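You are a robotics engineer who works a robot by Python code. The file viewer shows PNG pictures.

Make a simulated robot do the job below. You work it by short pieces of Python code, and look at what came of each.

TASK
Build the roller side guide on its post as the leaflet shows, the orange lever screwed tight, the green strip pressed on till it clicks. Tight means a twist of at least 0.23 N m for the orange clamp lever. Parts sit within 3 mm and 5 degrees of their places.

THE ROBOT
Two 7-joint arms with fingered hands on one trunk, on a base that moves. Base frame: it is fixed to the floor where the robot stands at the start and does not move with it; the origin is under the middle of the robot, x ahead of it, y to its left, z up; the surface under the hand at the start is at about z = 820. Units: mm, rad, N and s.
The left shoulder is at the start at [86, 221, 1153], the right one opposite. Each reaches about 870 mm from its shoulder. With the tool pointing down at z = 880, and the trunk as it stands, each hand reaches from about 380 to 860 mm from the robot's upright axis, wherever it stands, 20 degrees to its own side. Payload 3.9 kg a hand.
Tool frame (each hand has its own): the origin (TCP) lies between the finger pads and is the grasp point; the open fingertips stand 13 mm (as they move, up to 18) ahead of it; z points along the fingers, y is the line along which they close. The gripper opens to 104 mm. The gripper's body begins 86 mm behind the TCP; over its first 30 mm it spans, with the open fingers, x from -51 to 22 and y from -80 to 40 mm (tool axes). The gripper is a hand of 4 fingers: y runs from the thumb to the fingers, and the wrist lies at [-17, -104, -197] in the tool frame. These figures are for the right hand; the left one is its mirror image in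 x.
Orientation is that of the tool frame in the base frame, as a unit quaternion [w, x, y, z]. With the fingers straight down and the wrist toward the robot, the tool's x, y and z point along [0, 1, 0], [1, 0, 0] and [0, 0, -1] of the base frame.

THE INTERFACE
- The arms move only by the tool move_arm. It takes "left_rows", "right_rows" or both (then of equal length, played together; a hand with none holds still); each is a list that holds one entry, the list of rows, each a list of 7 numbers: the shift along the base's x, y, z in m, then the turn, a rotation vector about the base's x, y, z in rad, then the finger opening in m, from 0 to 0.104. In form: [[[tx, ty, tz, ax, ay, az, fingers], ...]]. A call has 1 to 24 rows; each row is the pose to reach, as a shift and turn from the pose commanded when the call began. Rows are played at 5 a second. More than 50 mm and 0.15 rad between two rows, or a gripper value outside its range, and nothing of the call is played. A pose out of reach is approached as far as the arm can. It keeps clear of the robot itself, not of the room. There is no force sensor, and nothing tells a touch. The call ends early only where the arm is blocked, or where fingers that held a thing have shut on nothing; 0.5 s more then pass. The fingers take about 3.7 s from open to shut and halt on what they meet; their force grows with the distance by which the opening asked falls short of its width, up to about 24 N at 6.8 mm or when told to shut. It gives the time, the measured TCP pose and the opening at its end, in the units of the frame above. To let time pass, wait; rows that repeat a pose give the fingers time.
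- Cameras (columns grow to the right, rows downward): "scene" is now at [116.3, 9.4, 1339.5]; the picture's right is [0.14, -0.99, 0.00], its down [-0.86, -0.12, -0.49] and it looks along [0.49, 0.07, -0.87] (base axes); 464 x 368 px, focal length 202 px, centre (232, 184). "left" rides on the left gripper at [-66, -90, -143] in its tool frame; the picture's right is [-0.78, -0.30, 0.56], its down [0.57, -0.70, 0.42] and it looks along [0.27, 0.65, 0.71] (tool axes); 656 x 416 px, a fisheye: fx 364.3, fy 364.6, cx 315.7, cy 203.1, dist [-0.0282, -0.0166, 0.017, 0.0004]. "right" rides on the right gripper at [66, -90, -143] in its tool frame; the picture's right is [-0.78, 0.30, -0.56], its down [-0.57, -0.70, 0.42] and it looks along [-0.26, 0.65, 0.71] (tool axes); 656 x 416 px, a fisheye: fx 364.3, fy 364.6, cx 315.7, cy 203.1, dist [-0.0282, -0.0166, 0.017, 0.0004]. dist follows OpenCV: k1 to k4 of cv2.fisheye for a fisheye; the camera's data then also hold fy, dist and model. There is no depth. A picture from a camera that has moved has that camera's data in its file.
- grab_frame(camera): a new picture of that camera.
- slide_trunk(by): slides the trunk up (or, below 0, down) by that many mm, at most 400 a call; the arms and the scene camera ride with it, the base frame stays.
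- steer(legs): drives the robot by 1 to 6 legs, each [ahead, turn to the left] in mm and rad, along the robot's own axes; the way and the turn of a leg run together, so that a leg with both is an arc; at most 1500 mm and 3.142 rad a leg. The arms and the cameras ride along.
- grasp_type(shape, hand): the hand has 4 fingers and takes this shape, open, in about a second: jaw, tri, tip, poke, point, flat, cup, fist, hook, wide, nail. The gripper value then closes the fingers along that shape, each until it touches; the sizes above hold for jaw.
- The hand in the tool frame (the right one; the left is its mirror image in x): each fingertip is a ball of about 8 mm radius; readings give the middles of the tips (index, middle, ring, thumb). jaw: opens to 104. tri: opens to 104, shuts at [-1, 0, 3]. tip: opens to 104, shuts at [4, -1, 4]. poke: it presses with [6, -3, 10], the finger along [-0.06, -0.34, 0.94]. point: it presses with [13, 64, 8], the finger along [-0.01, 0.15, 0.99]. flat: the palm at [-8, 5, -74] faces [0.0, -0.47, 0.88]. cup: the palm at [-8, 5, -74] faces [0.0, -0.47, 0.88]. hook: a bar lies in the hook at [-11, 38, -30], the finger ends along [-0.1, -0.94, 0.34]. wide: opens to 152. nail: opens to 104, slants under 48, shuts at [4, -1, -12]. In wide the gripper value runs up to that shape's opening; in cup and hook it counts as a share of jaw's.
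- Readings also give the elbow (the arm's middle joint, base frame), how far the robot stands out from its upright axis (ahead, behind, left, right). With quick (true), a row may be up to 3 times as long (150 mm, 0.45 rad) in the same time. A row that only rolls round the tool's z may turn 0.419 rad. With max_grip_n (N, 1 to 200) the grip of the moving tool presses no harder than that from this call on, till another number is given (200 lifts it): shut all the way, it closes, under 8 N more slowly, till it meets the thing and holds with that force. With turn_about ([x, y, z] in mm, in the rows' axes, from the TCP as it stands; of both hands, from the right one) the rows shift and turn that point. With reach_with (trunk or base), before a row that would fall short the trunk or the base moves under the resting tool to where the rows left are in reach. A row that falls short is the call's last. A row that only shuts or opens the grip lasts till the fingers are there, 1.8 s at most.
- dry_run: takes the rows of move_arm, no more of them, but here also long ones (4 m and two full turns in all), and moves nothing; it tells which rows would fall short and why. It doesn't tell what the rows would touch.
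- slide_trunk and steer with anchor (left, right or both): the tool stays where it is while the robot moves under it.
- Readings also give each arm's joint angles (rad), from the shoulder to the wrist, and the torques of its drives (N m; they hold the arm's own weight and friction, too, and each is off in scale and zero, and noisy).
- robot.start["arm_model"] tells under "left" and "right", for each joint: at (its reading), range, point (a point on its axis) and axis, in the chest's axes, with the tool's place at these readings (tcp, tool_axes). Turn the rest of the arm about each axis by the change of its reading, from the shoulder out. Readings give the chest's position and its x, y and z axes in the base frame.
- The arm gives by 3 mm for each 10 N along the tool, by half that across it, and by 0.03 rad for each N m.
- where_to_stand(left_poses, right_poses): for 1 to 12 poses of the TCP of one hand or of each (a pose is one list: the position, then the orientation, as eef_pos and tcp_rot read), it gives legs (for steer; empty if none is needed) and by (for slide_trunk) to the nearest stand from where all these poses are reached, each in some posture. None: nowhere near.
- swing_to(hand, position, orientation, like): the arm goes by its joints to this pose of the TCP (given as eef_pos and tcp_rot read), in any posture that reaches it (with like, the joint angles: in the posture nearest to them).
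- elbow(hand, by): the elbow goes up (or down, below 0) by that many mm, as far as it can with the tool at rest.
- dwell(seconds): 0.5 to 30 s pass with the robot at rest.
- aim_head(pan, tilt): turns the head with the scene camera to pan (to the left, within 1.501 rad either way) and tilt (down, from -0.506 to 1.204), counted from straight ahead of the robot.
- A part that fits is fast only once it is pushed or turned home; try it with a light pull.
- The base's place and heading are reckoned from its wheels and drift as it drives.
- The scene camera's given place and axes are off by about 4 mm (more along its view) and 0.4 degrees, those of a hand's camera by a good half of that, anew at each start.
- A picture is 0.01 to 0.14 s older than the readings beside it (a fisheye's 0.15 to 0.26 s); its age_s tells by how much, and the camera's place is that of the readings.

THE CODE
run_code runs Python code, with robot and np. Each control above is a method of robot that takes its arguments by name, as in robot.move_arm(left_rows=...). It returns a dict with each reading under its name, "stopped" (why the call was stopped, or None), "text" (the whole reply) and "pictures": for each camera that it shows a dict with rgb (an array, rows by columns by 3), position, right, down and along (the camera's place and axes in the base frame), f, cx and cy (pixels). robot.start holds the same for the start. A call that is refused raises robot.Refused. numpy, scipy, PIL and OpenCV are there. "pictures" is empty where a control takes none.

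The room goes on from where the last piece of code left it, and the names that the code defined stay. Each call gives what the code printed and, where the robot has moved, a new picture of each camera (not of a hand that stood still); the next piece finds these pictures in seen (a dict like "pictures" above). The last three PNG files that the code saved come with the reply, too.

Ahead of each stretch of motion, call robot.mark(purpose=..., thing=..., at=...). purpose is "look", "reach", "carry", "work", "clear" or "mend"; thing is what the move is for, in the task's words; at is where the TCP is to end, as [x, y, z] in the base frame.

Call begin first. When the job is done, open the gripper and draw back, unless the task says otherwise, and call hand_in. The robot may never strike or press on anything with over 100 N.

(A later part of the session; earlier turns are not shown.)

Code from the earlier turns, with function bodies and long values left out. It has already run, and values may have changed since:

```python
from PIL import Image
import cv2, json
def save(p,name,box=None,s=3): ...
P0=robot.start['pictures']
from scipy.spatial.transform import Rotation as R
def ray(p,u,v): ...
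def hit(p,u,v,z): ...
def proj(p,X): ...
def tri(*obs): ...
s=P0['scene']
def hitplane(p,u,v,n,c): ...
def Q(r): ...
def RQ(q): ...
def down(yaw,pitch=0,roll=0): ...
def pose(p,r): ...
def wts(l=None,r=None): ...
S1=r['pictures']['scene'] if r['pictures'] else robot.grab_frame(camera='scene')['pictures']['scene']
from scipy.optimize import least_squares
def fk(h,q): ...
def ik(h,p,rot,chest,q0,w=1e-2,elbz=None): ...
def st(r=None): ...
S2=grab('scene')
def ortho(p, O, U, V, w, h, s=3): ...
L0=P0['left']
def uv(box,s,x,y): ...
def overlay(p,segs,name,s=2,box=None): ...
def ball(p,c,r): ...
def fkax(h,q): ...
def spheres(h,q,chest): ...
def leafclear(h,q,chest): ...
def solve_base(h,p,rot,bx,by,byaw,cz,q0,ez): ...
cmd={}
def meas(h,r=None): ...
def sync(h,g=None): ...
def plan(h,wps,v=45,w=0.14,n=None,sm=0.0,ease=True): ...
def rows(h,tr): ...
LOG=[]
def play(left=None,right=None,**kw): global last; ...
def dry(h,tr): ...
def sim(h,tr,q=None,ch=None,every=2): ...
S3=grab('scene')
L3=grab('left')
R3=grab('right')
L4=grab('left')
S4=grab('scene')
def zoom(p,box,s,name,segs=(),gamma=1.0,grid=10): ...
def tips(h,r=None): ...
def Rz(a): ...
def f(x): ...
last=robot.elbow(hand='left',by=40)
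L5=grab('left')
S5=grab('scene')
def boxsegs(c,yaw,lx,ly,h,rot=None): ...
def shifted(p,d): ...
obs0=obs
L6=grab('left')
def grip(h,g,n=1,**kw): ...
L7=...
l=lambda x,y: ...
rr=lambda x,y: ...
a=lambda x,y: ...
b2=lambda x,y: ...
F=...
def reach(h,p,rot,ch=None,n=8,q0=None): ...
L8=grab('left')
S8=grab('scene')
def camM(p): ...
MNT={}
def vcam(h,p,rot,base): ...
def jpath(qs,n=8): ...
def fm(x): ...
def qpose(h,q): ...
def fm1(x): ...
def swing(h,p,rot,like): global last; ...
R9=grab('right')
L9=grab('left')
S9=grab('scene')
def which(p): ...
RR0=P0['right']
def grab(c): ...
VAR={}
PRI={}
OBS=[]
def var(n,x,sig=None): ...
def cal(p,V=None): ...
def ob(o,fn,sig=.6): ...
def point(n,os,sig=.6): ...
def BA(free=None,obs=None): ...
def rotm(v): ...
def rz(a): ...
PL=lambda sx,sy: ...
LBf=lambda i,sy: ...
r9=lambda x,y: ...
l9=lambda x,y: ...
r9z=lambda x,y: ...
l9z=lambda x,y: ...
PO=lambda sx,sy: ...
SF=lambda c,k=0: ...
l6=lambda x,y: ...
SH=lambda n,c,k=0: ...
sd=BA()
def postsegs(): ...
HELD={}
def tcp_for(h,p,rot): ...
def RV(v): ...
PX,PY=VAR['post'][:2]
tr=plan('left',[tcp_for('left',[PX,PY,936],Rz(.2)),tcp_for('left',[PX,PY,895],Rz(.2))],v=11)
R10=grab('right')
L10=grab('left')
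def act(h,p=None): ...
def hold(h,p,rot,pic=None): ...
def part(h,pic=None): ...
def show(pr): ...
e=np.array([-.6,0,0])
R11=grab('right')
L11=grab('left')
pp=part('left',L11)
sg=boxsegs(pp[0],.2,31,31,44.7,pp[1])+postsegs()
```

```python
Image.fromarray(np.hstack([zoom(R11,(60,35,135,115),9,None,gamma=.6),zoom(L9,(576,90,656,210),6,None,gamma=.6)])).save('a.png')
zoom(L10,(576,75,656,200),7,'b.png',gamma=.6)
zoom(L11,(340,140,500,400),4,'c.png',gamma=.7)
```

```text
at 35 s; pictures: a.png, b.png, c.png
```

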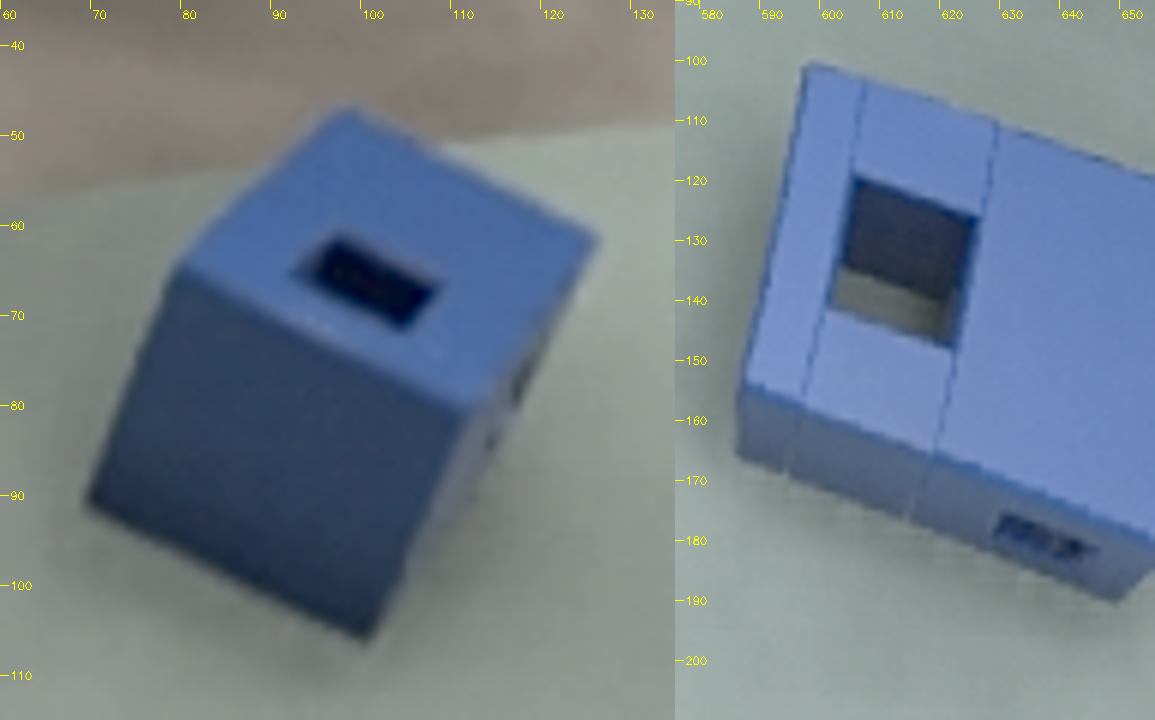

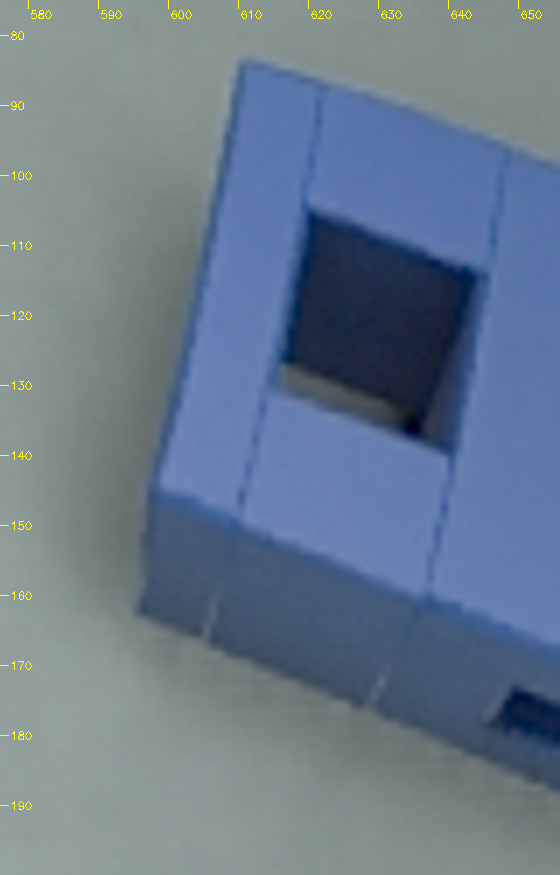

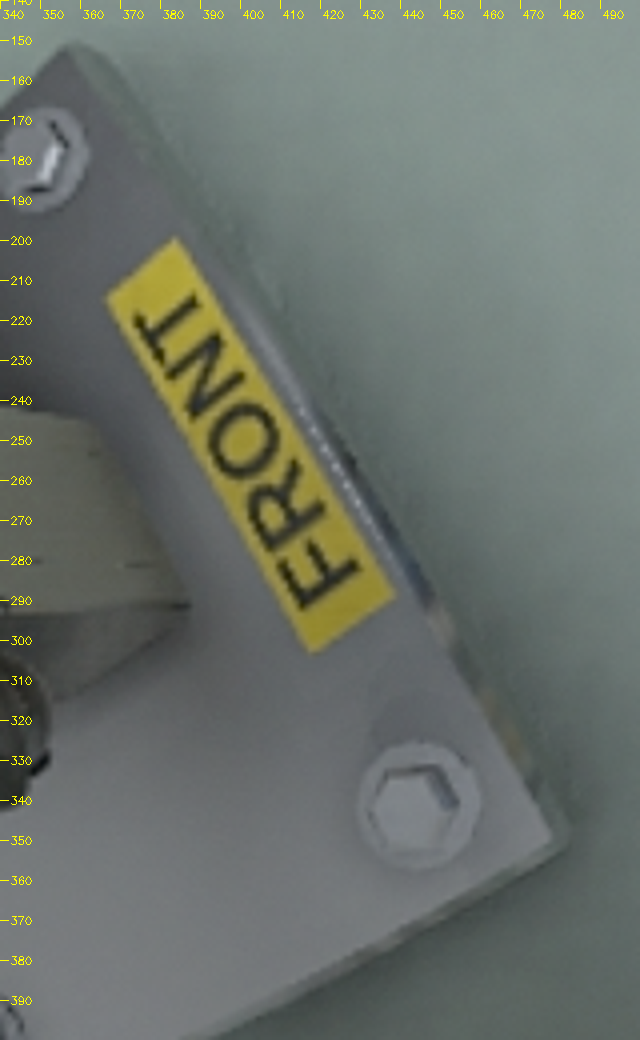

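```python
var('bl0',[220,56,-150]);var('bld',[22,17,-45,35,17.5]);var('rodh',[-27,17,13,13])
def BLp(V,c):
    d=V['bld']
    if c[0]=='h': return np.array([c[1]*d[4]/2,c[2]*d[4]/2,d[3]])
    if c[0]=='r': h=V['rodh'];return np.array([-d[0],h[0]+c[1]*h[2]/2,h[1]+c[2]*h[3]/2])
    return np.array([c[0]*d[0],d[1] if c[1]>0 else d[2],c[2]*d[3]])
BT=lambda c:(lambda V:np.r_[V['bl0'][:2],V['table']]+rz(V['bl0'][2])@BLp(V,c))
for u,c in [((175,265),(1,1,1)),((465,415),(-1,1,1)),((600,238),(-1,-1,1)),((347,102),(1,-1,1)),((83,503),(1,1,0)),((367,650),(-1,1,0))]: ob((R9,*uv((60,35),9,*u)),BT(c))
for u,c in [((805,62),(1,1,1)),((744,383),(-1,1,1)),((736,457),(-1,1,0)),((1118,604),(-1,-1,0)),((853,172),('h',1,1)),((981,216),('h',1,-1)),((955,351),('h',-1,-1)),((826,305),('h',-1,1)),((1003,510),('r',1,1)),((1100,545),('r',-1,1)),((1078,562),('r',-1,-1)),((990,531),('r',1,-1))]: ob((L9,*uv((576,90),6,u[0]-675,u[1])),BT(c))
for u,c in [((241,60),(1,1,1)),((152,490),(-1,1,1)),((137,612),(-1,1,0)),((307,207),('h',1,1)),((489,270),('h',1,-1)),((451,457),('h',-1,-1)),((271,387),('h',-1,1)),((510,687),('r',1,1)),((488,722),('r',1,-1))]: ob((L10,*uv((576,75),7,*u)),BT(c))
for u,c in [((82,222),(-1,-1,1)),((380,103),(-1,1,1)),((457,313),(1,1,1)),((150,432),(1,-1,1))]: ob((s,*uv((190,225),12,*u)),BT(c))
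for u,c in [((175,237),(0,-1)),((104,299),(1,-1)),((313,656),(1,1)),((397,597),(0,1))]: ob((L11,*uv((340,140),4,*u)),LBf(*c),.5)
ob((L11,*uv((340,140),4,556,840)),PL(-1,1))
sd=BA()
def rep(*ns):
    for n in ns or VAR:
        if not n.startswith('pic'): print(n,VAR[n],sd.get(n))
rep()
PX,PY=VAR['post'][:2]
bc=np.r_[VAR['bl0'][:2],VAR['table']];by=VAR['bl0'][2]
for ya,pi,ro in [(by,0,0),(by+90,0,0),(by+90,10,-10)]:
    pg=bc+Rz(by).apply([0,-10,26])
    tr=plan('left',[([405,30,950],None),(pg+[0,0,90],down(ya,pi,ro)),(pg,)])
    print(ya,pi,ro,dry('left',tr));sim('left',tr,every=50)
    tr2=plan('left',[([405,30,950],None),(pg+[0,0,90],down(ya,pi,ro)),(pg,),(pg+[0,0,70],),([340,40,980],down(ya-by/2,pi,ro)),([405,20,980],down(ya-by,pi,ro)),([405,20,900],)])
    print(dry('left',tr2))
```

```text
rms [('l', 0.7), ('r', 0.7), ('s', 0.6), ('s', 0.5), ('r', 1.0), ('l', 0.9), ('l', 0.9), ('l', 0.8), ('l', 1.0), ('l', 1.2), ('r', 0.4), ('l', 0.5), ('l', 0.7)]
scene [ 2.99  1.29  1.12 -0.13  0.03 -0.2 ] [2.03 2.05 2.21 0.2  0.2  0.17]
left [-0.07 -2.86 -2.3  -0.16  0.04 -0.04] [0.86 0.8  1.05 0.1  0.08 0.09]
right [-0.93  0.61  0.34 -0.16  0.09 -0.17] [1.02 1.15 1.29 0.13 0.12 0.1 ]
table [818.4] [1.11]
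plate [415.72  30.1  831.91   0.17 107.13 137.4 ] [0.47 0.44 1.05 0.14 0.46 0.53]
label [-51.03 -37.2   30.18] [0.29 0.28 0.15]
post [405.15  30.35  15.98 928.85] [0.56 0.65 0.49 1.18]
sl0 [630.73 524.93  61.03] [0.61 0.6  0.3 ]
sld [31.29 44.55 17.56] [0.19 0.4  0.25]
yel1 [599.82 289.61 854.36] [1.98 1.67 5.02]
yel2 [ 569.8  -194.29  857.56] [1.6  1.32 4.19]
blk1 [ 748.17 -185.28  857.25] [2.2  1.53 3.22]
blk2 [ 679.52 -311.02  856.97] [2.94 2.73 5.34]
sh [404.94  34.26 949.4    1.96  -1.57  -1.7 ] [0.61 0.65 1.14 0.49 0.45 0.63]
bl0 [ 217.42   54.03 -150.31] [0.71 0.6  0.29]
bld [ 21.51  17.71 -43.92  35.36  17.99] [0.18 0.26 0.55 0.57 0.23]
rodh [-28.12  16.32  14.13  12.12] [0.32 1.06 0.48 1.25]
-150.30930231386324 0 0 every row is in reach
left fingertips at the last pose, as now bent (base frame): [[190.0, 60.0, 841.0], [201.0, 43.0, 841.0], [231.0, 38.0, 910.0], [233.0, 74.0, 842.0]]
0 [404.  29. 892.] e 0.0 clr 102.7 elb [ 320.  396. 1280.] [ 1.46  1.04 -1.97  2.31  0.74 -0.55  0.33]
12 [212.  63. 844.] e 0.0 clr 80.9 elb [ 366.  287. 1327.] [ 1.78  0.65 -2.53  2.17 -0.31  0.33  0.79]
left hand would fall short: row 13, 14, 15, 16, 17, 18 (row 13: joint 3, 7 at its end (1 is at the shoulder); short by 7.0 mm and 0.175 rad; another posture of the arm reaches the last pose; with reach_with the robot looks for a place from which the rows are in reach)
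left fingertips at the last pose, as now bent (base frame): [[426.0, 11.0, 896.0], [425.0, 31.0, 896.0], [401.0, 50.0, 965.0], [382.0, 20.0, 897.0]]
-60.30930231386324 0 0 left hand would fall short: row 5, 6, 7, 8, 9, 10 (row 5: joint 3, 4 at its end (1 is at the shoulder); short by 32.0 mm and 0.087 rad; another posture of the arm reaches the last pose; with reach_with the robot looks for a place from which the rows are in reach)
left fingertips at the last pose, as now bent (base frame): [[215.0, 40.0, 841.0], [232.0, 50.0, 841.0], [237.0, 81.0, 910.0], [201.0, 82.0, 842.0]]
0 [404.  29. 890.] e 0.0 clr 102.0 elb [ 320.  396. 1279.] [ 1.46  1.04 -1.97  2.31  0.74 -0.55  0.34]
9 [212.  63. 844.] e 0.0 clr 154.9 elb [ 305.  414. 1237.] [ 1.32  1.03 -2.54  2.48 -0.58 -0.82  1.74]
left hand would fall short: row 3, 4, 5, 6, 7, 8, 9, 10, 11, 12, 13, 14, 15, 16 (row 3: joint 3, 4 at its end (1 is at the shoulder); short by 86.0 mm and 0.227 rad; another posture of the arm reaches the last pose; with reach_with the robot looks for a place from which the rows are in reach)
left fingertips at the last pose, as now bent (base frame): [[414.0, 41.0, 896.0], [394.0, 40.0, 896.0], [375.0, 16.0, 965.0], [405.0, -3.0, 897.0]]
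-60.30930231386324 10 -10 left hand would fall short: row 5, 6, 7, 8, 9 (row 5: joint 3, 4 at its end (1 is at the shoulder); short by 22.0 mm and 0.07 rad; another posture of the arm reaches the last pose; with reach_with the robot looks for a place from which the rows are in reach)
left fingertips at the last pose, as now bent (base frame): [[214.0, 40.0, 839.0], [231.0, 51.0, 835.0], [251.0, 77.0, 903.0], [201.0, 82.0, 846.0]]
0 [404.  29. 891.] e 0.0 clr 102.6 elb [ 320.  396. 1280.] [ 1.46  1.04 -1.97  2.31  0.74 -0.55  0.33]
9 [212.  63. 844.] e 0.0 clr 146.8 elb [ 324.  391. 1275.] [ 1.5   0.98 -2.54  2.48 -0.26 -0.59  1.77]
left hand would fall short: row 3, 4, 5, 6, 7, 8, 9, 10, 11, 12, 13, 14, 15 (row 3: joint 3, 4 at its end (1 is at the shoulder); short by 66.0 mm and 0.209 rad; another posture of the arm reaches the last pose; with reach_with the robot looks for a place from which the rows are in reach)
left fingertips at the last pose, as now bent (base frame): [[415.0, 40.0, 894.0], [395.0, 38.0, 891.0], [364.0, 26.0, 959.0], [406.0, -4.0, 901.0]]
at 35 s; pictures: scene
```

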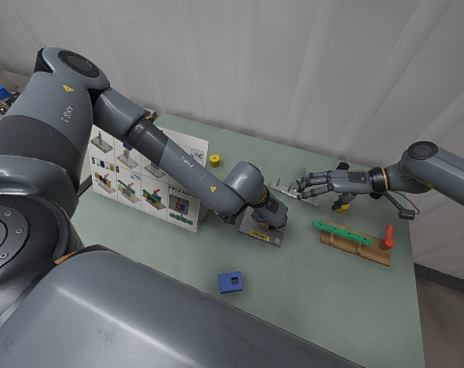

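```python
def dryw(h,wps,dz=0,dx=0):
    d=np.array([dx,0,-dz]);tr=[(cmd[h][0]+d,cmd[h][1],cmd[h][2])]+[(np.array(p,float)+d,r_,cmd[h][2]) for p,r_ in wps]
    return robot.dry_run(**{h+'_rows':rows(h,tr)})['text'].split('\n')[0][:170]
pg=bc+Rz(by).apply([0,-6,26])
for dz in (0,50,100,150,200):
  for pi,ro in [(0,0),(8,0),(0,10),(0,-10)]:
    D=lambda y:down(y,pi,ro)
    print(dz,pi,ro,dryw('left',[([405,30,950],cmd['left'][1]),(pg+[0,0,90],D(by)),(pg,D(by)),(pg+[0,0,70],D(by)),([380,30,975],D(-90)),([405,24,975],D(-45)),([405,24,965],D(0)),([405,24,900],D(0))],dz))
```

```text
0 0 0 every row is in reach
0 8 0 left hand would fall short: row 7, 8, 9 (row 7: joint 3, 7 at its end (1 is at the shoulder); short by 5.0 mm and 0.209 rad; another posture of the arm reaches the last p
0 0 10 every row is in reach
0 0 -10 every row is in reach
50 0 0 every row is in reach
50 8 0 every row is in reach
50 0 10 every row is in reach
50 0 -10 every row is in reach
100 0 0 every row is in reach
100 8 0 every row is in reach
100 0 10 every row is in reach
100 0 -10 every row is in reach
150 0 0 every row is in reach
150 8 0 every row is in reach
150 0 10 every row is in reach
150 0 -10 every row is in reach
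200 0 0 every row is in reach
200 8 0 every row is in reach
200 0 10 every row is in reach
200 0 -10 every row is in reach
at 35 s; pictures: scene
```

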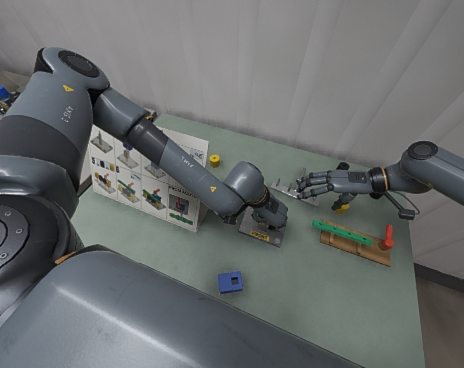

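```python
robot.mark(purpose='clear',thing='grey spacer sleeve',at=[405,30,966])
play(left=[(cmd['left'][0]+[0,0,-.8],cmd['left'][1],0),(cmd['left'][0]+[0,0,-.8],cmd['left'][1],50)][1:]*2)
print(last['left_finger_gap'])
if last['left_finger_gap']>42:
    c0=last['chest position'][2]
    last=robot.slide_trunk(by=100,anchor='right');cmd['left'][0]=cmd['left'][0]+[0,0,100];st()
    print(act('left')[0]-cmd['left'][0],act('right')[0]-cmd['right'][0])
    R12=grab('right');L12=grab('left')
    sg=boxsegs([PX,PY,VAR['plate'][2]],.2,31,31,44.7)
    Image.fromarray(np.hstack([zoom(cal(R12),(150,80,300,240),4,None,sg,gamma=.7),zoom(cal(L12),(300,190,480,350),4,None,sg,gamma=.7)])).save('a.png')
    pg=bc+Rz(by).apply([0,-7,27])
    tr=plan('left',[([340,45,962],down(-110,5,6),60),(pg+[0,0,85],down(by),68),(pg+[0,0,45],)],sm=.8)
    print(dry('left',tr))
```

```text
left at [403.9  28.6 864.9] err [ 0.23 -0.15 -1.19] [ 0.14  0.22 -0.22] gap 50.0 chest 1245.3 t 36.1
50.0
t 38.3 stopped None chest [1.6, -0.6, 1344.9] base [0.6, -1.6, -0.004]
left [404.7, 29.7, 964.8] [-0.083, 0.992, 0.003, 0.098] gap 50.0 tri elb [320.8, 391.0, 1360.1] 
   q [1.4, 1.002, -1.981, 2.25, 0.677, -0.531, 0.346] tq [8.87, 4.84, 8.92, 2.09, -1.44, 0.45, -0.05] 
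   tips [[-9.9, 31.8, 4.6], [10.9, 32.3, 4.3], [30.0, -7.0, -54.2], [-0.5, -33.7, 2.9]]
right [491.9, -95.1, 937.7] [-0.019, -0.086, 0.978, 0.189] gap 104.1 jaw elb [276.5, -415.1, 1255.7] 
   q [0.862, 0.976, -1.203, 1.518, 2.4, -0.937, -1.604] tq [16.45, 6.64, 7.79, 2.54, 0.51, -0.1, 0.04] 
   tips [[12.0, 58.8, 3.2], [-10.2, 60.1, 4.3], [-35.6, 59.9, 0.5], [0.0, -59.6, 1.0]]
[ 1.   -0.33 -1.14] [ 1.43 -1.71  0.73]
every row is in reach
left fingertips at the last pose, as now bent (base frame): [[182.0, 53.0, 886.0], [193.0, 35.0, 886.0], [236.0, 37.0, 944.0], [245.0, 77.0, 887.0]]
at 38 s; pictures: scene, left, a.png
```

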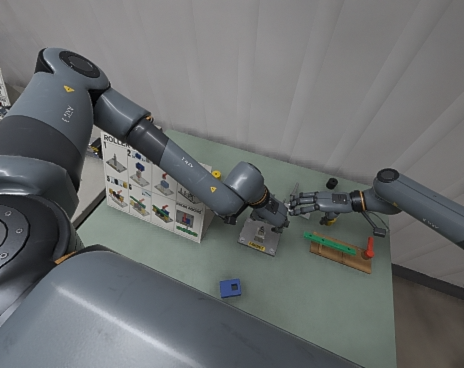

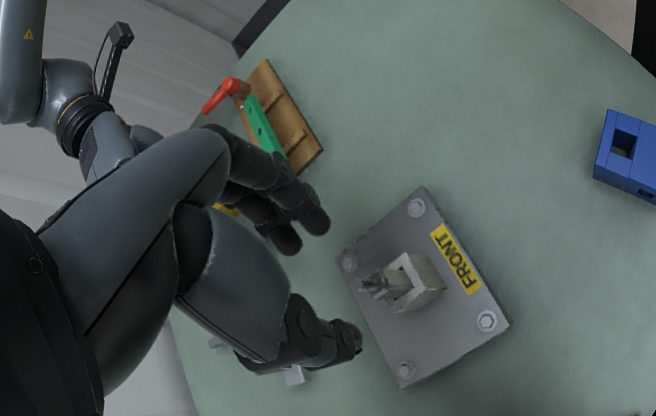

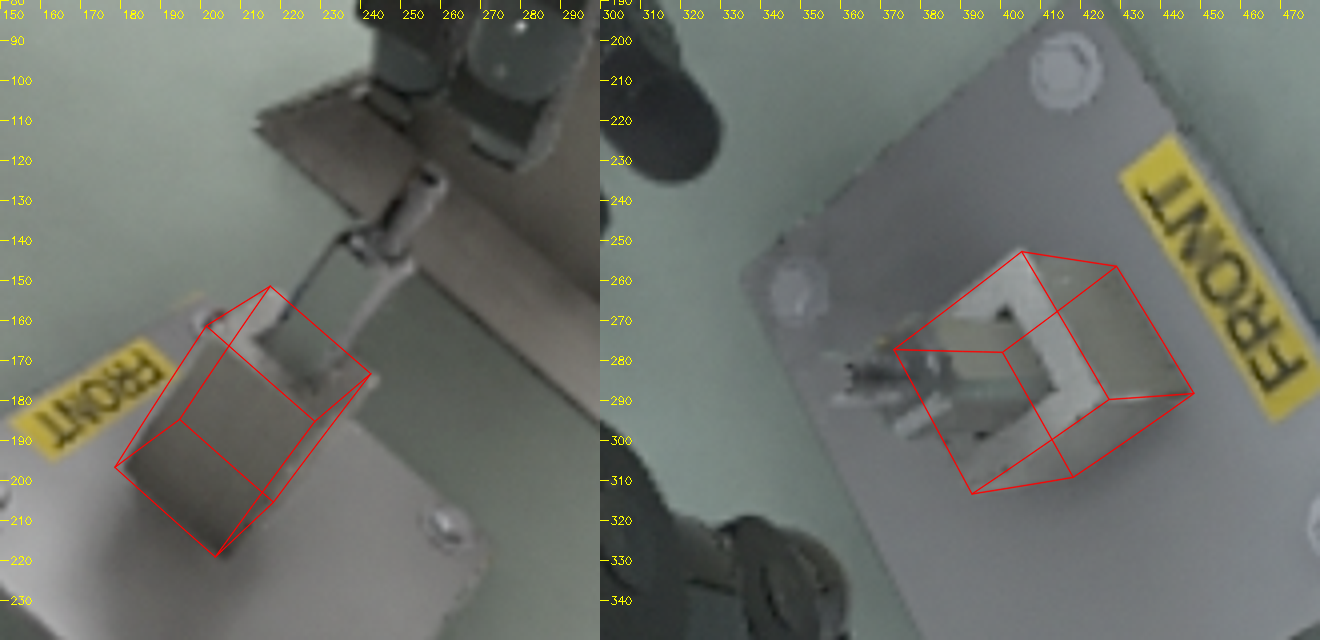

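```python
robot.mark(purpose='reach',thing='blue clamp block',at=pg.tolist())
play(left=tr);print(last['left_joint angles'],last['left_elbow'])
L13=grab('left');R13=grab('right')
def blsegs(p,rot):
    d=VAR['bld'];h=VAR['rodh']
    return boxsegs(p+rot.apply([0,(d[1]+d[2])/2,0]),0,2*d[0],d[1]-d[2],d[3],rot)+boxsegs(p+rot.apply([0,0,d[3]]),0,d[4],d[4],0,rot)+boxsegs(p+rot.apply([-d[0],h[0],h[1]-h[3]/2]),0,0,h[2],h[3],rot)
zoom(cal(L13),(280,170,480,350),6,'a.png',blsegs(bc,Rz(by)),gamma=.6)
```

```text
left at [261.6  52.1 940.1] err [47.64 -8.01 49.7 ] [ 0.14 -4.34 16.1 ] gap 68.1 chest 1344.9 t 40.8
[1.983, 0.524, -2.546, 2.377, 1.433, 0.15, -0.557] [360.2, 233.0, 1474.4]
at 41 s; pictures: scene, left, a.png
```

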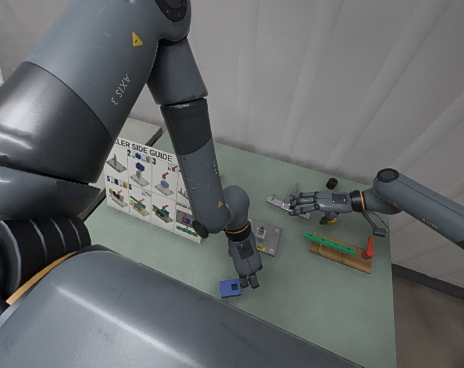

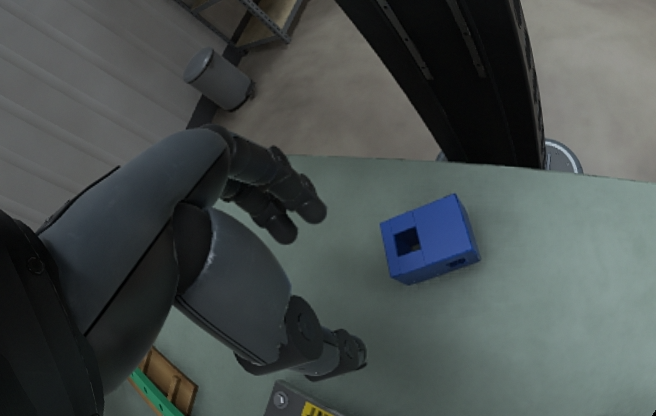

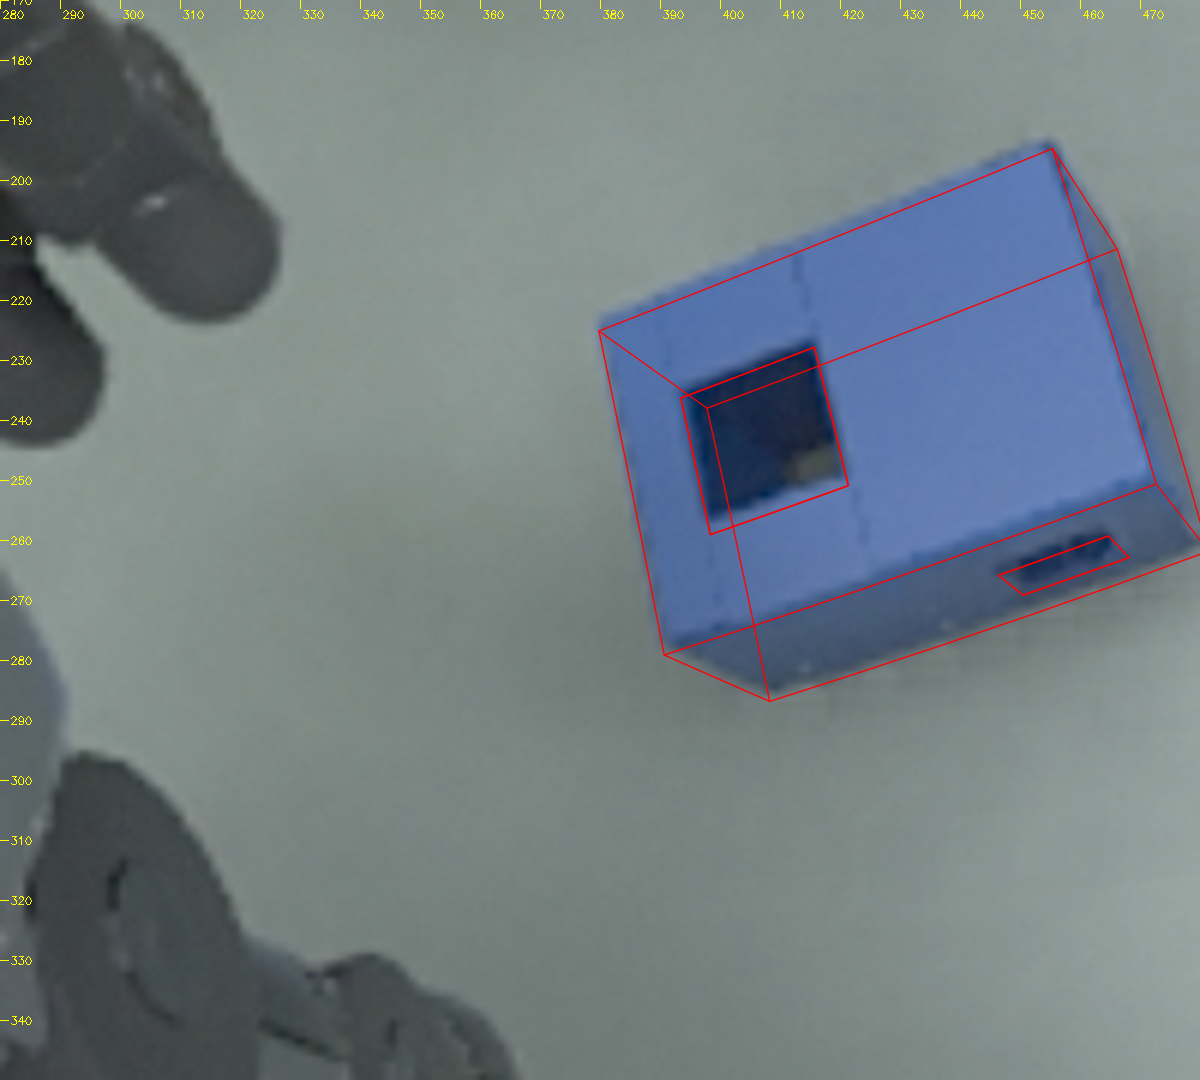

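```python
print(last['text'])
print(robot.dry_run(left_rows=[[[0,0,0,0,0,0,.068]]])['text'],tips('left'))
```

```text
time_s: 40.8
left_eef_pos: [261.6, 52.1, 940.1]
left_tcp_rot: [-0.02, 0.926, -0.376, 0.032]
left_finger_gap: 68.1
left_shape: tri
left_fingertips: [[-11.2, 41.3, 3.5], [11.5, 41.0, 4.1], [30.0, -7.0, -54.2], [0.2, -41.8, 3.4]]
left_joint angles: [1.983, 0.524, -2.546, 2.377, 1.433, 0.15, -0.557]
left_joint torques: [8.62, 5.24, 3.28, 0.69, -0.83, 0.65, -0.1]
left_elbow: [360.2, 233.0, 1474.4]
left hand out of reach, approached as far as the arm can: row 8 (row 8: joint 3 at its end (1 is at the shoulder); short by 20.0 mm and 0.14 rad)
right_eef_pos: [492.1, -94.8, 937.8]
right_tcp_rot: [-0.019, -0.086, 0.978, 0.189]
right_finger_gap: 104.1
right_shape: jaw
right_fingertips: [[12.0, 58.8, 3.2], [-10.2, 60.1, 4.3], [-35.6, 59.9, 0.5], [0.0, -59.6, 1.0]]
right_joint angles: [0.862, 0.974, -1.203, 1.517, 2.398, -0.939, -1.604]
right_joint torques: [16.28, 6.33, 7.84, 2.38, 0.52, -0.12, -0.02]
right_elbow: [276.5, -415.1, 1255.7]
left joints allow a turn about the tool's z of: [0.0, -3.665]
trunk travel left (down, up): [-798.0, 142.0]
robot x, y, heading: [0.6, -1.6, -0.004]
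stands out: [581.0, 235.0, 297.0, 484.0]
chest position: [1.6, -0.4, 1344.9]
chest axes: [[1.0, 0.0, -0.0002], [0.0, 1.0, -0.0001], [0.0002, 0.0001, 1.0]]
head pan, tilt: [0.38, 0.951]
every row is in reach
left fingertips at the last pose, as now bent (base frame): [[225.0, 32.0, 933.0], [241.0, 17.0, 934.0], [284.0, 37.0, 996.0], [291.0, 83.0, 940.0]] [[225.15  30.36 933.59]
 [241.64  14.76 934.02]
 [283.9   35.49 995.9 ]
 [291.04  81.96 939.27]]
at 41 s; pictures: scene
```

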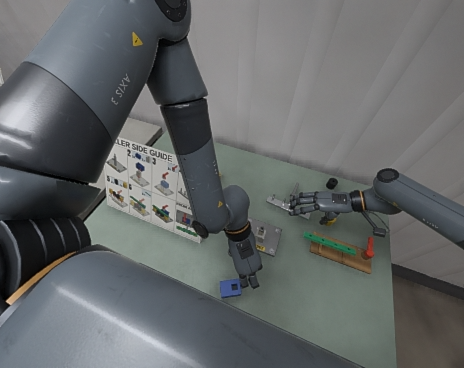

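```python
_play=play
def play(left=None,right=None,**kw):
    global last
    T={k:list(v) for k,v in (('left',left),('right',right)) if v}
    n=max(len(v) for v in T.values());ok=True
    for k in T: T[k]+= [T[k][-1]]*(n-len(T[k]))
    for i in range(0,n,24):
        last=robot.move_arm(**{k+'_rows':rows(k,v[i:i+24]) for k,v in T.items()},**kw); LOG.append(last)
        for k,v in T.items(): cmd[k]=list(v[i:i+24][-1])
        odd=[ln for ln in last['text'].split('\n') if 'short' in ln or 'out of reach' in ln or 'block' in ln]
        if last['stopped'] or odd:
            print('STOPPED',last['stopped'],odd);ok=False;break
    for k in T:
        p,r_=act(k); print(k,'at',p,'err',p-cmd[k][0],'read err',meas(k)[0]-cmd[k][0],np.degrees((r_*cmd[k][1].inv()).as_rotvec()),'gap',last[k+'_finger_gap'],'t',last['time_s'],'q',last[k+'_joint angles'])
        if not ok: cmd[k][0],cmd[k][1]=p,r_
    return ok
cmd['left'][0],cmd['left'][1]=act('left');ch=last['chest position'];q0=np.array(last['left_joint angles'])
for ez in (1330,1380,1430):
    qa,e,pts=ik('left',pg+[0,0,45],down(by),ch,[1.5,.7,-2,2.2,-.3,.4,.8],elbz=ez);print('pre',qa,round(e,1),pts[3])
    qb,e,pts=ik('left',[PX,PY-7,968],down(0),ch,[1.5,.7,-2,2.2,-.3,-.6,2],elbz=ez-80);print('post',qb,round(e,1),pts[3])
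def showj(h,qs,n=5):
    for q in jpath(qs,n):
        t,Rm,pts=fk(h,q);print((t+ch).round(),Rm[:,2],(pts[3]+ch).round(),float(leafclear(h,q,ch)[0]))
qa=ik('left',pg+[0,0,45],down(by),ch,[1.5,.7,-2,2.2,-.3,.4,.8],elbz=1380)[0]
showj('left',[q0,qa])
```

```text
pre [ 1.4   0.74 -2.25  1.94 -0.94  0.52  1.25] 0.0 [ 355.49  335.62 1330.21]
post [ 1.    0.83 -1.74  2.28  0.21 -1.47  1.94] 0.0 [ 309.27  378.11 1250.09]
pre [ 1.63  0.57 -2.52  2.03 -0.3   0.3   0.74] 0.0 [ 375.9   277.54 1375.43]
post [ 1.24  0.81 -1.93  2.29  0.28 -1.4   2.11] 0.0 [ 338.19  359.73 1300.04]
pre [ 1.65  0.55 -2.55  2.05 -0.21  0.28  0.66] 0.0 [ 377.05  270.86 1379.86]
post [ 1.46  0.76 -2.11  2.3   0.35 -1.32  2.29] 0.0 [ 359.25  330.52 1349.99]
[262.  52. 941.] [ 0.07  0.01 -1.  ] [ 362.  233. 1474.] 139.8
[261.  31. 937.] [ 0.05 -0.04 -1.  ] [ 368.  242. 1455.] 142.0
[252.  20. 931.] [ 0.02 -0.07 -1.  ] [ 372.  251. 1435.] 145.4
[240.  21. 923.] [ 0.   -0.08 -1.  ] [ 375.  260. 1415.] 133.8
[226.  35. 910.] [-0.01 -0.05 -1.  ] [ 376.  269. 1395.] 118.1
[214.  60. 890.] [ 0.  0. -1.] [ 376.  278. 1375.] 102.4
at 41 s; pictures: none, as the robot has not moved
```

```python
qa=ik('left',pg+[0,0,45],down(by),ch,[1.5,.7,-2,2.2,-.3,.4,.8],elbz=1360)[0]
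swing('left',pg+[0,0,45],down(by),qa)
L14=grab('left');R14=grab('right');print(act('left',L14)[0]-cmd['left'][0])
zoom(cal(L14),(280,170,480,350),6,'a.png',blsegs(bc,Rz(by)),gamma=.6)
print(dry('left',plan('left',[(pg,)],v=22)))
```

```text
left [214.3  60.3 890.3] err [ 0.34  0.19 -0.1 ] [-0.04  0.16  0.21] [1.545, 0.641, -2.433, 1.979, -0.576, 0.375, 0.969] None 43.6
[ 0.8   1.45 -0.72]
every row is in reach
left fingertips at the last pose, as now bent (base frame): [[173.0, 49.0, 841.0], [184.0, 30.0, 841.0], [235.0, 38.0, 899.0], [250.0, 81.0, 842.0]]
at 44 s; pictures: scene, left, a.png
```

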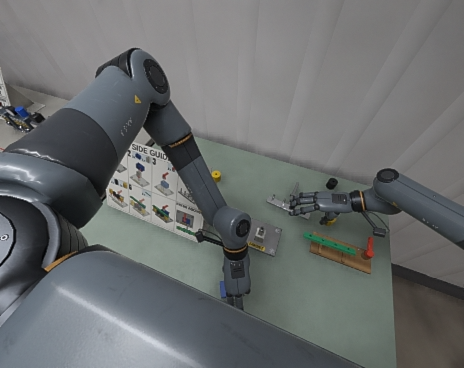

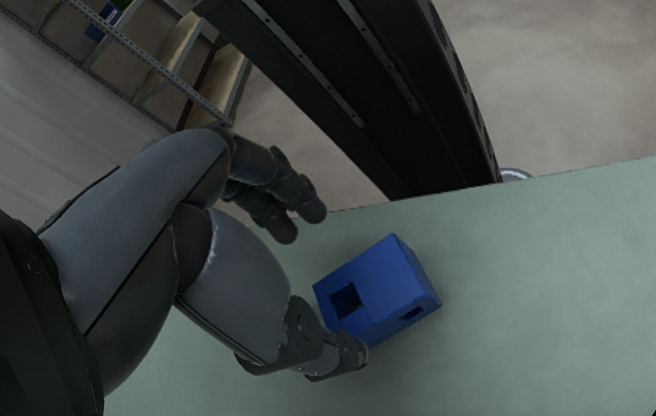

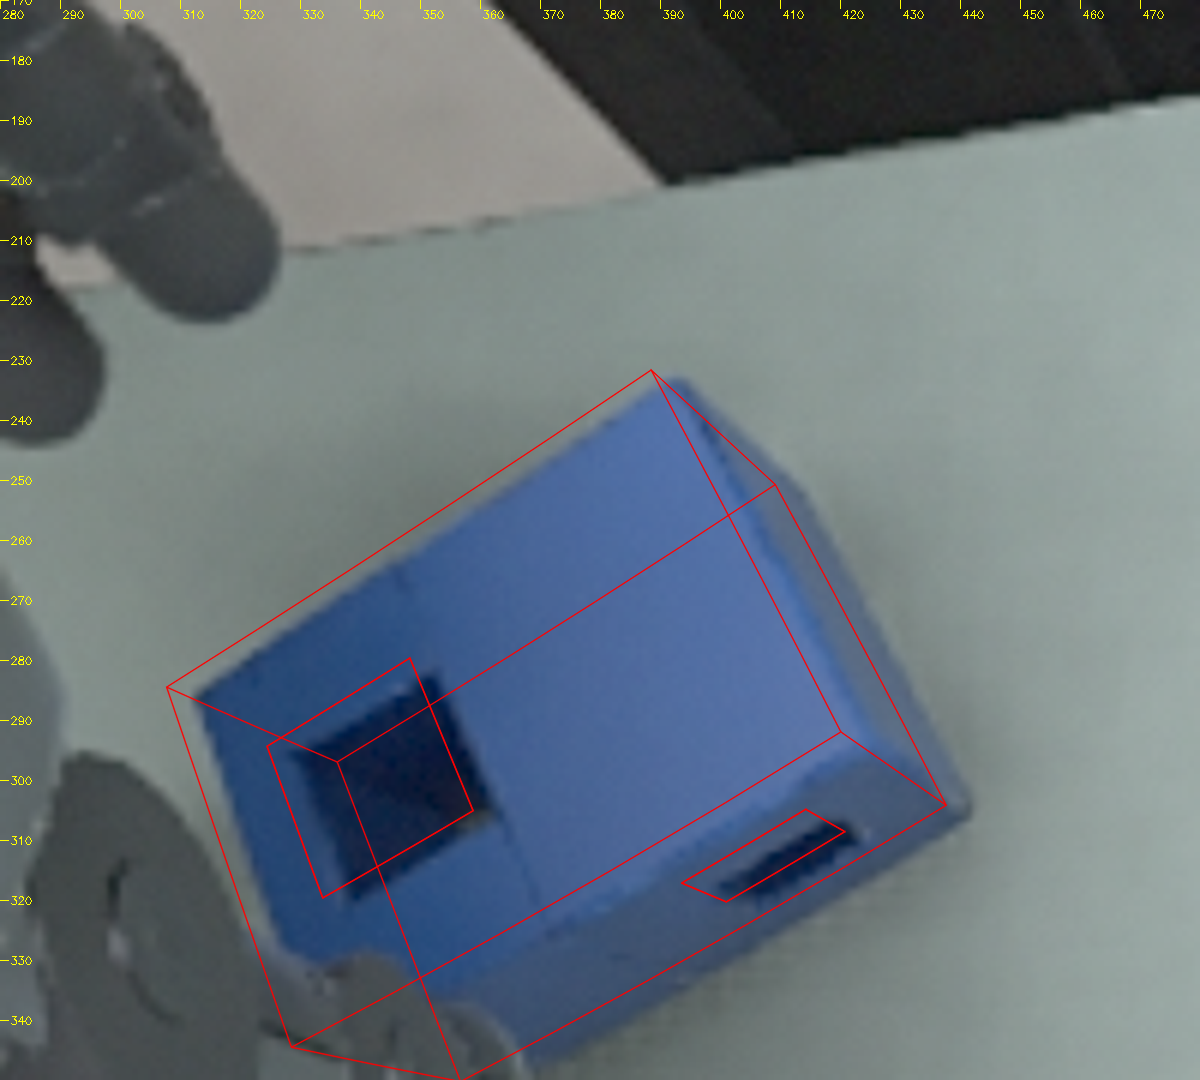

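```python
last=robot.dwell(seconds=0.5)
L14b=grab('left');print(L14b['position']-L14['position'],last['left_eef_pos'],last['left_joint angles'])
Image.fromarray(np.hstack([zoom(cal(p),(300,220,450,350),4,None,blsegs(bc,Rz(by)),gamma=.6) for p in (L14,L14b)])).save('a.png')
g=lambda p:cv2.cvtColor(np.asarray(p['rgb']).astype('uint8'),cv2.COLOR_RGB2GRAY)[200:330,330:470].astype('float32')
print(cv2.phaseCorrelate(g(L14),g(L14b)))
```

```text
[ 0.1 -0.2  0.2] [214.3, 60.2, 890.5] [1.546, 0.639, -2.433, 1.979, -0.574, 0.377, 0.969]
((-0.18361324865168172, 0.17130127832413677), 0.5009778207712212)
at 44 s; pictures: scene, a.png
```

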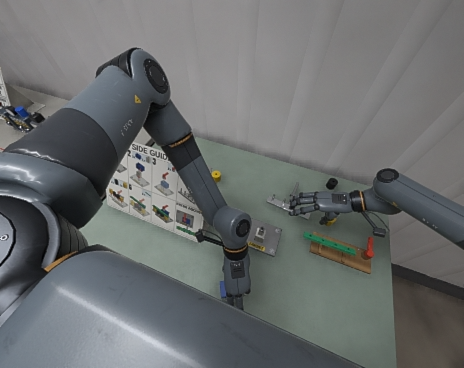

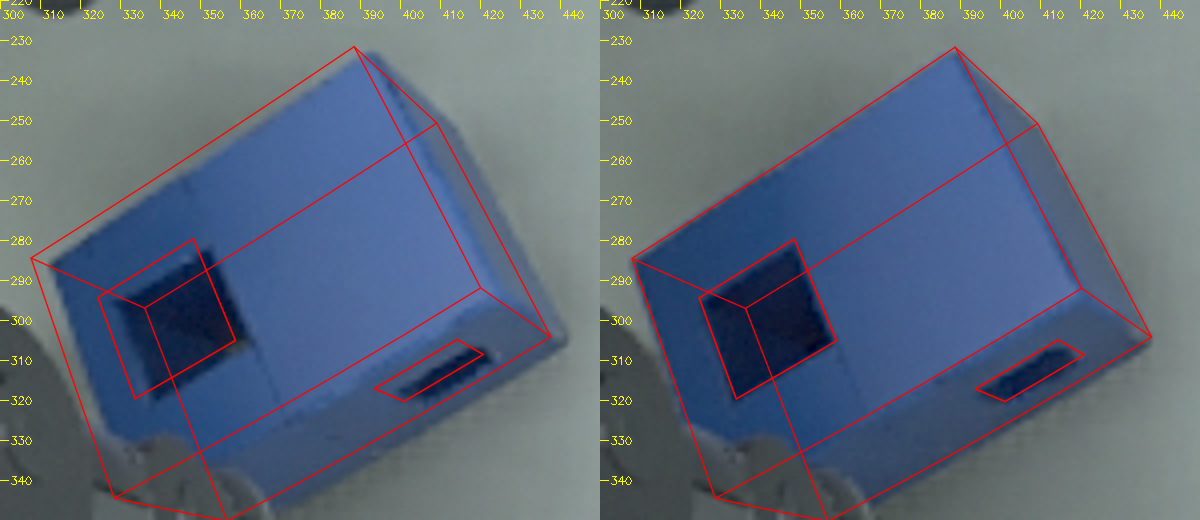

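```python
def settle():
    global last
    last=robot.dwell(seconds=0.5)
if play(left=plan('left',[(pg+[-.3,-.5,0],None,60)],v=22)):
    grip('left',0,max_grip_n=18);print(last['left_fingertips'])
    L15=grab('left');R15=grab('right')
    Image.fromarray(np.hstack([zoom(cal(L15),(250,190,430,370),4,None,blsegs(bc,Rz(by)),gamma=.6),zoom(cal(R15),(55,20,145,110),8,None,blsegs(bc,Rz(by)),gamma=.6)])).save('a.png')
    zoom(R15,(110,110,280,310),6,'b.png',gamma=.8)
    q0=np.array(last['left_joint angles']);ch=last['chest position']
    tr=plan('left',[(pg+[0,0,50],),([300,50,965],down(-90)),([PX,PY-7,972],down(0))],sm=1)
    print(dry('left',tr));sim('left',tr)
```

```text
left at [212.32  58.49 845.74] err [-1.34 -1.12  0.34] read err [-1.06  0.29  0.5 ] [-0.04  0.22  0.2 ] gap 61.4 t 45.4 q [1.424, 0.576, -2.428, 1.848, -0.567, 0.367, 0.923]
left at [212.35  58.64 845.56] err [-1.3  -0.96  0.16] read err [-0.96  0.39  0.3 ] [-0.05  0.23  0.23] gap 35.5 t 47.3 q [1.422, 0.576, -2.426, 1.848, -0.567, 0.367, 0.922]
[[-8.8, 25.1, 4.6], [11.1, 25.1, 3.9], [30.4, -6.9, -59.5], [-0.4, -30.2, 3.1]]
every row is in reach
left fingertips at the last pose, as now bent (base frame): [[430.0, 14.0, 968.0], [430.0, 34.0, 968.0], [398.0, 53.0, 1031.0], [375.0, 23.0, 969.0]]
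0 [216.  60. 864.] e 0.0 clr 82.4 elb [ 369.  298. 1336.] [ 1.47  0.61 -2.43  1.91 -0.57  0.36  0.95]
2 [230.  58. 906.] e 0.0 clr 92.0 elb [ 361.  326. 1372.] [ 1.56  0.74 -2.43  2.04 -0.53  0.31  1.03]
4 [251.  56. 925.] e 0.0 clr 94.4 elb [ 346.  357. 1384.] [ 1.56  0.87 -2.42  2.11 -0.47  0.21  1.11]
6 [273.  53. 943.] e 0.0 clr 104.7 elb [ 329.  382. 1393.] [ 1.57  0.98 -2.41  2.19 -0.4   0.08  1.21]
8 [295.  50. 959.] e 0.0 clr 120.1 elb [ 315.  399. 1399.] [ 1.57  1.06 -2.4   2.26 -0.33 -0.07  1.32]
10 [314.  46. 966.] e 0.0 clr 135.9 elb [ 307.  409. 1394.] [ 1.53  1.1  -2.37  2.31 -0.26 -0.26  1.43]
12 [332.  42. 967.] e 0.0 clr 145.4 elb [ 307.  412. 1381.] [ 1.48  1.1  -2.32  2.35 -0.2  -0.48  1.56]
14 [350.  37. 968.] e 0.0 clr 148.7 elb [ 312.  406. 1368.] [ 1.43  1.06 -2.25  2.37 -0.12 -0.71  1.7 ]
16 [368.  33. 970.] e 0.0 clr 152.6 elb [ 322.  393. 1353.] [ 1.38  0.99 -2.18  2.38 -0.01 -0.94  1.85]
18 [386.  28. 971.] e 0.0 clr 158.6 elb [ 334.  375. 1337.] [ 1.35  0.9  -2.09  2.36  0.14 -1.16  2.01]
20 [402.  24. 972.] e 0.0 clr 161.6 elb [ 344.  356. 1322.] [ 1.32  0.82 -2.    2.31  0.28 -1.34  2.14]
21 [405.  23. 972.] e 0.0 clr 160.4 elb [ 346.  352. 1320.] [ 1.32  0.8  -1.99  2.3   0.31 -1.38  2.17]
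at 47 s; pictures: scene, left, a.png, b.png
```

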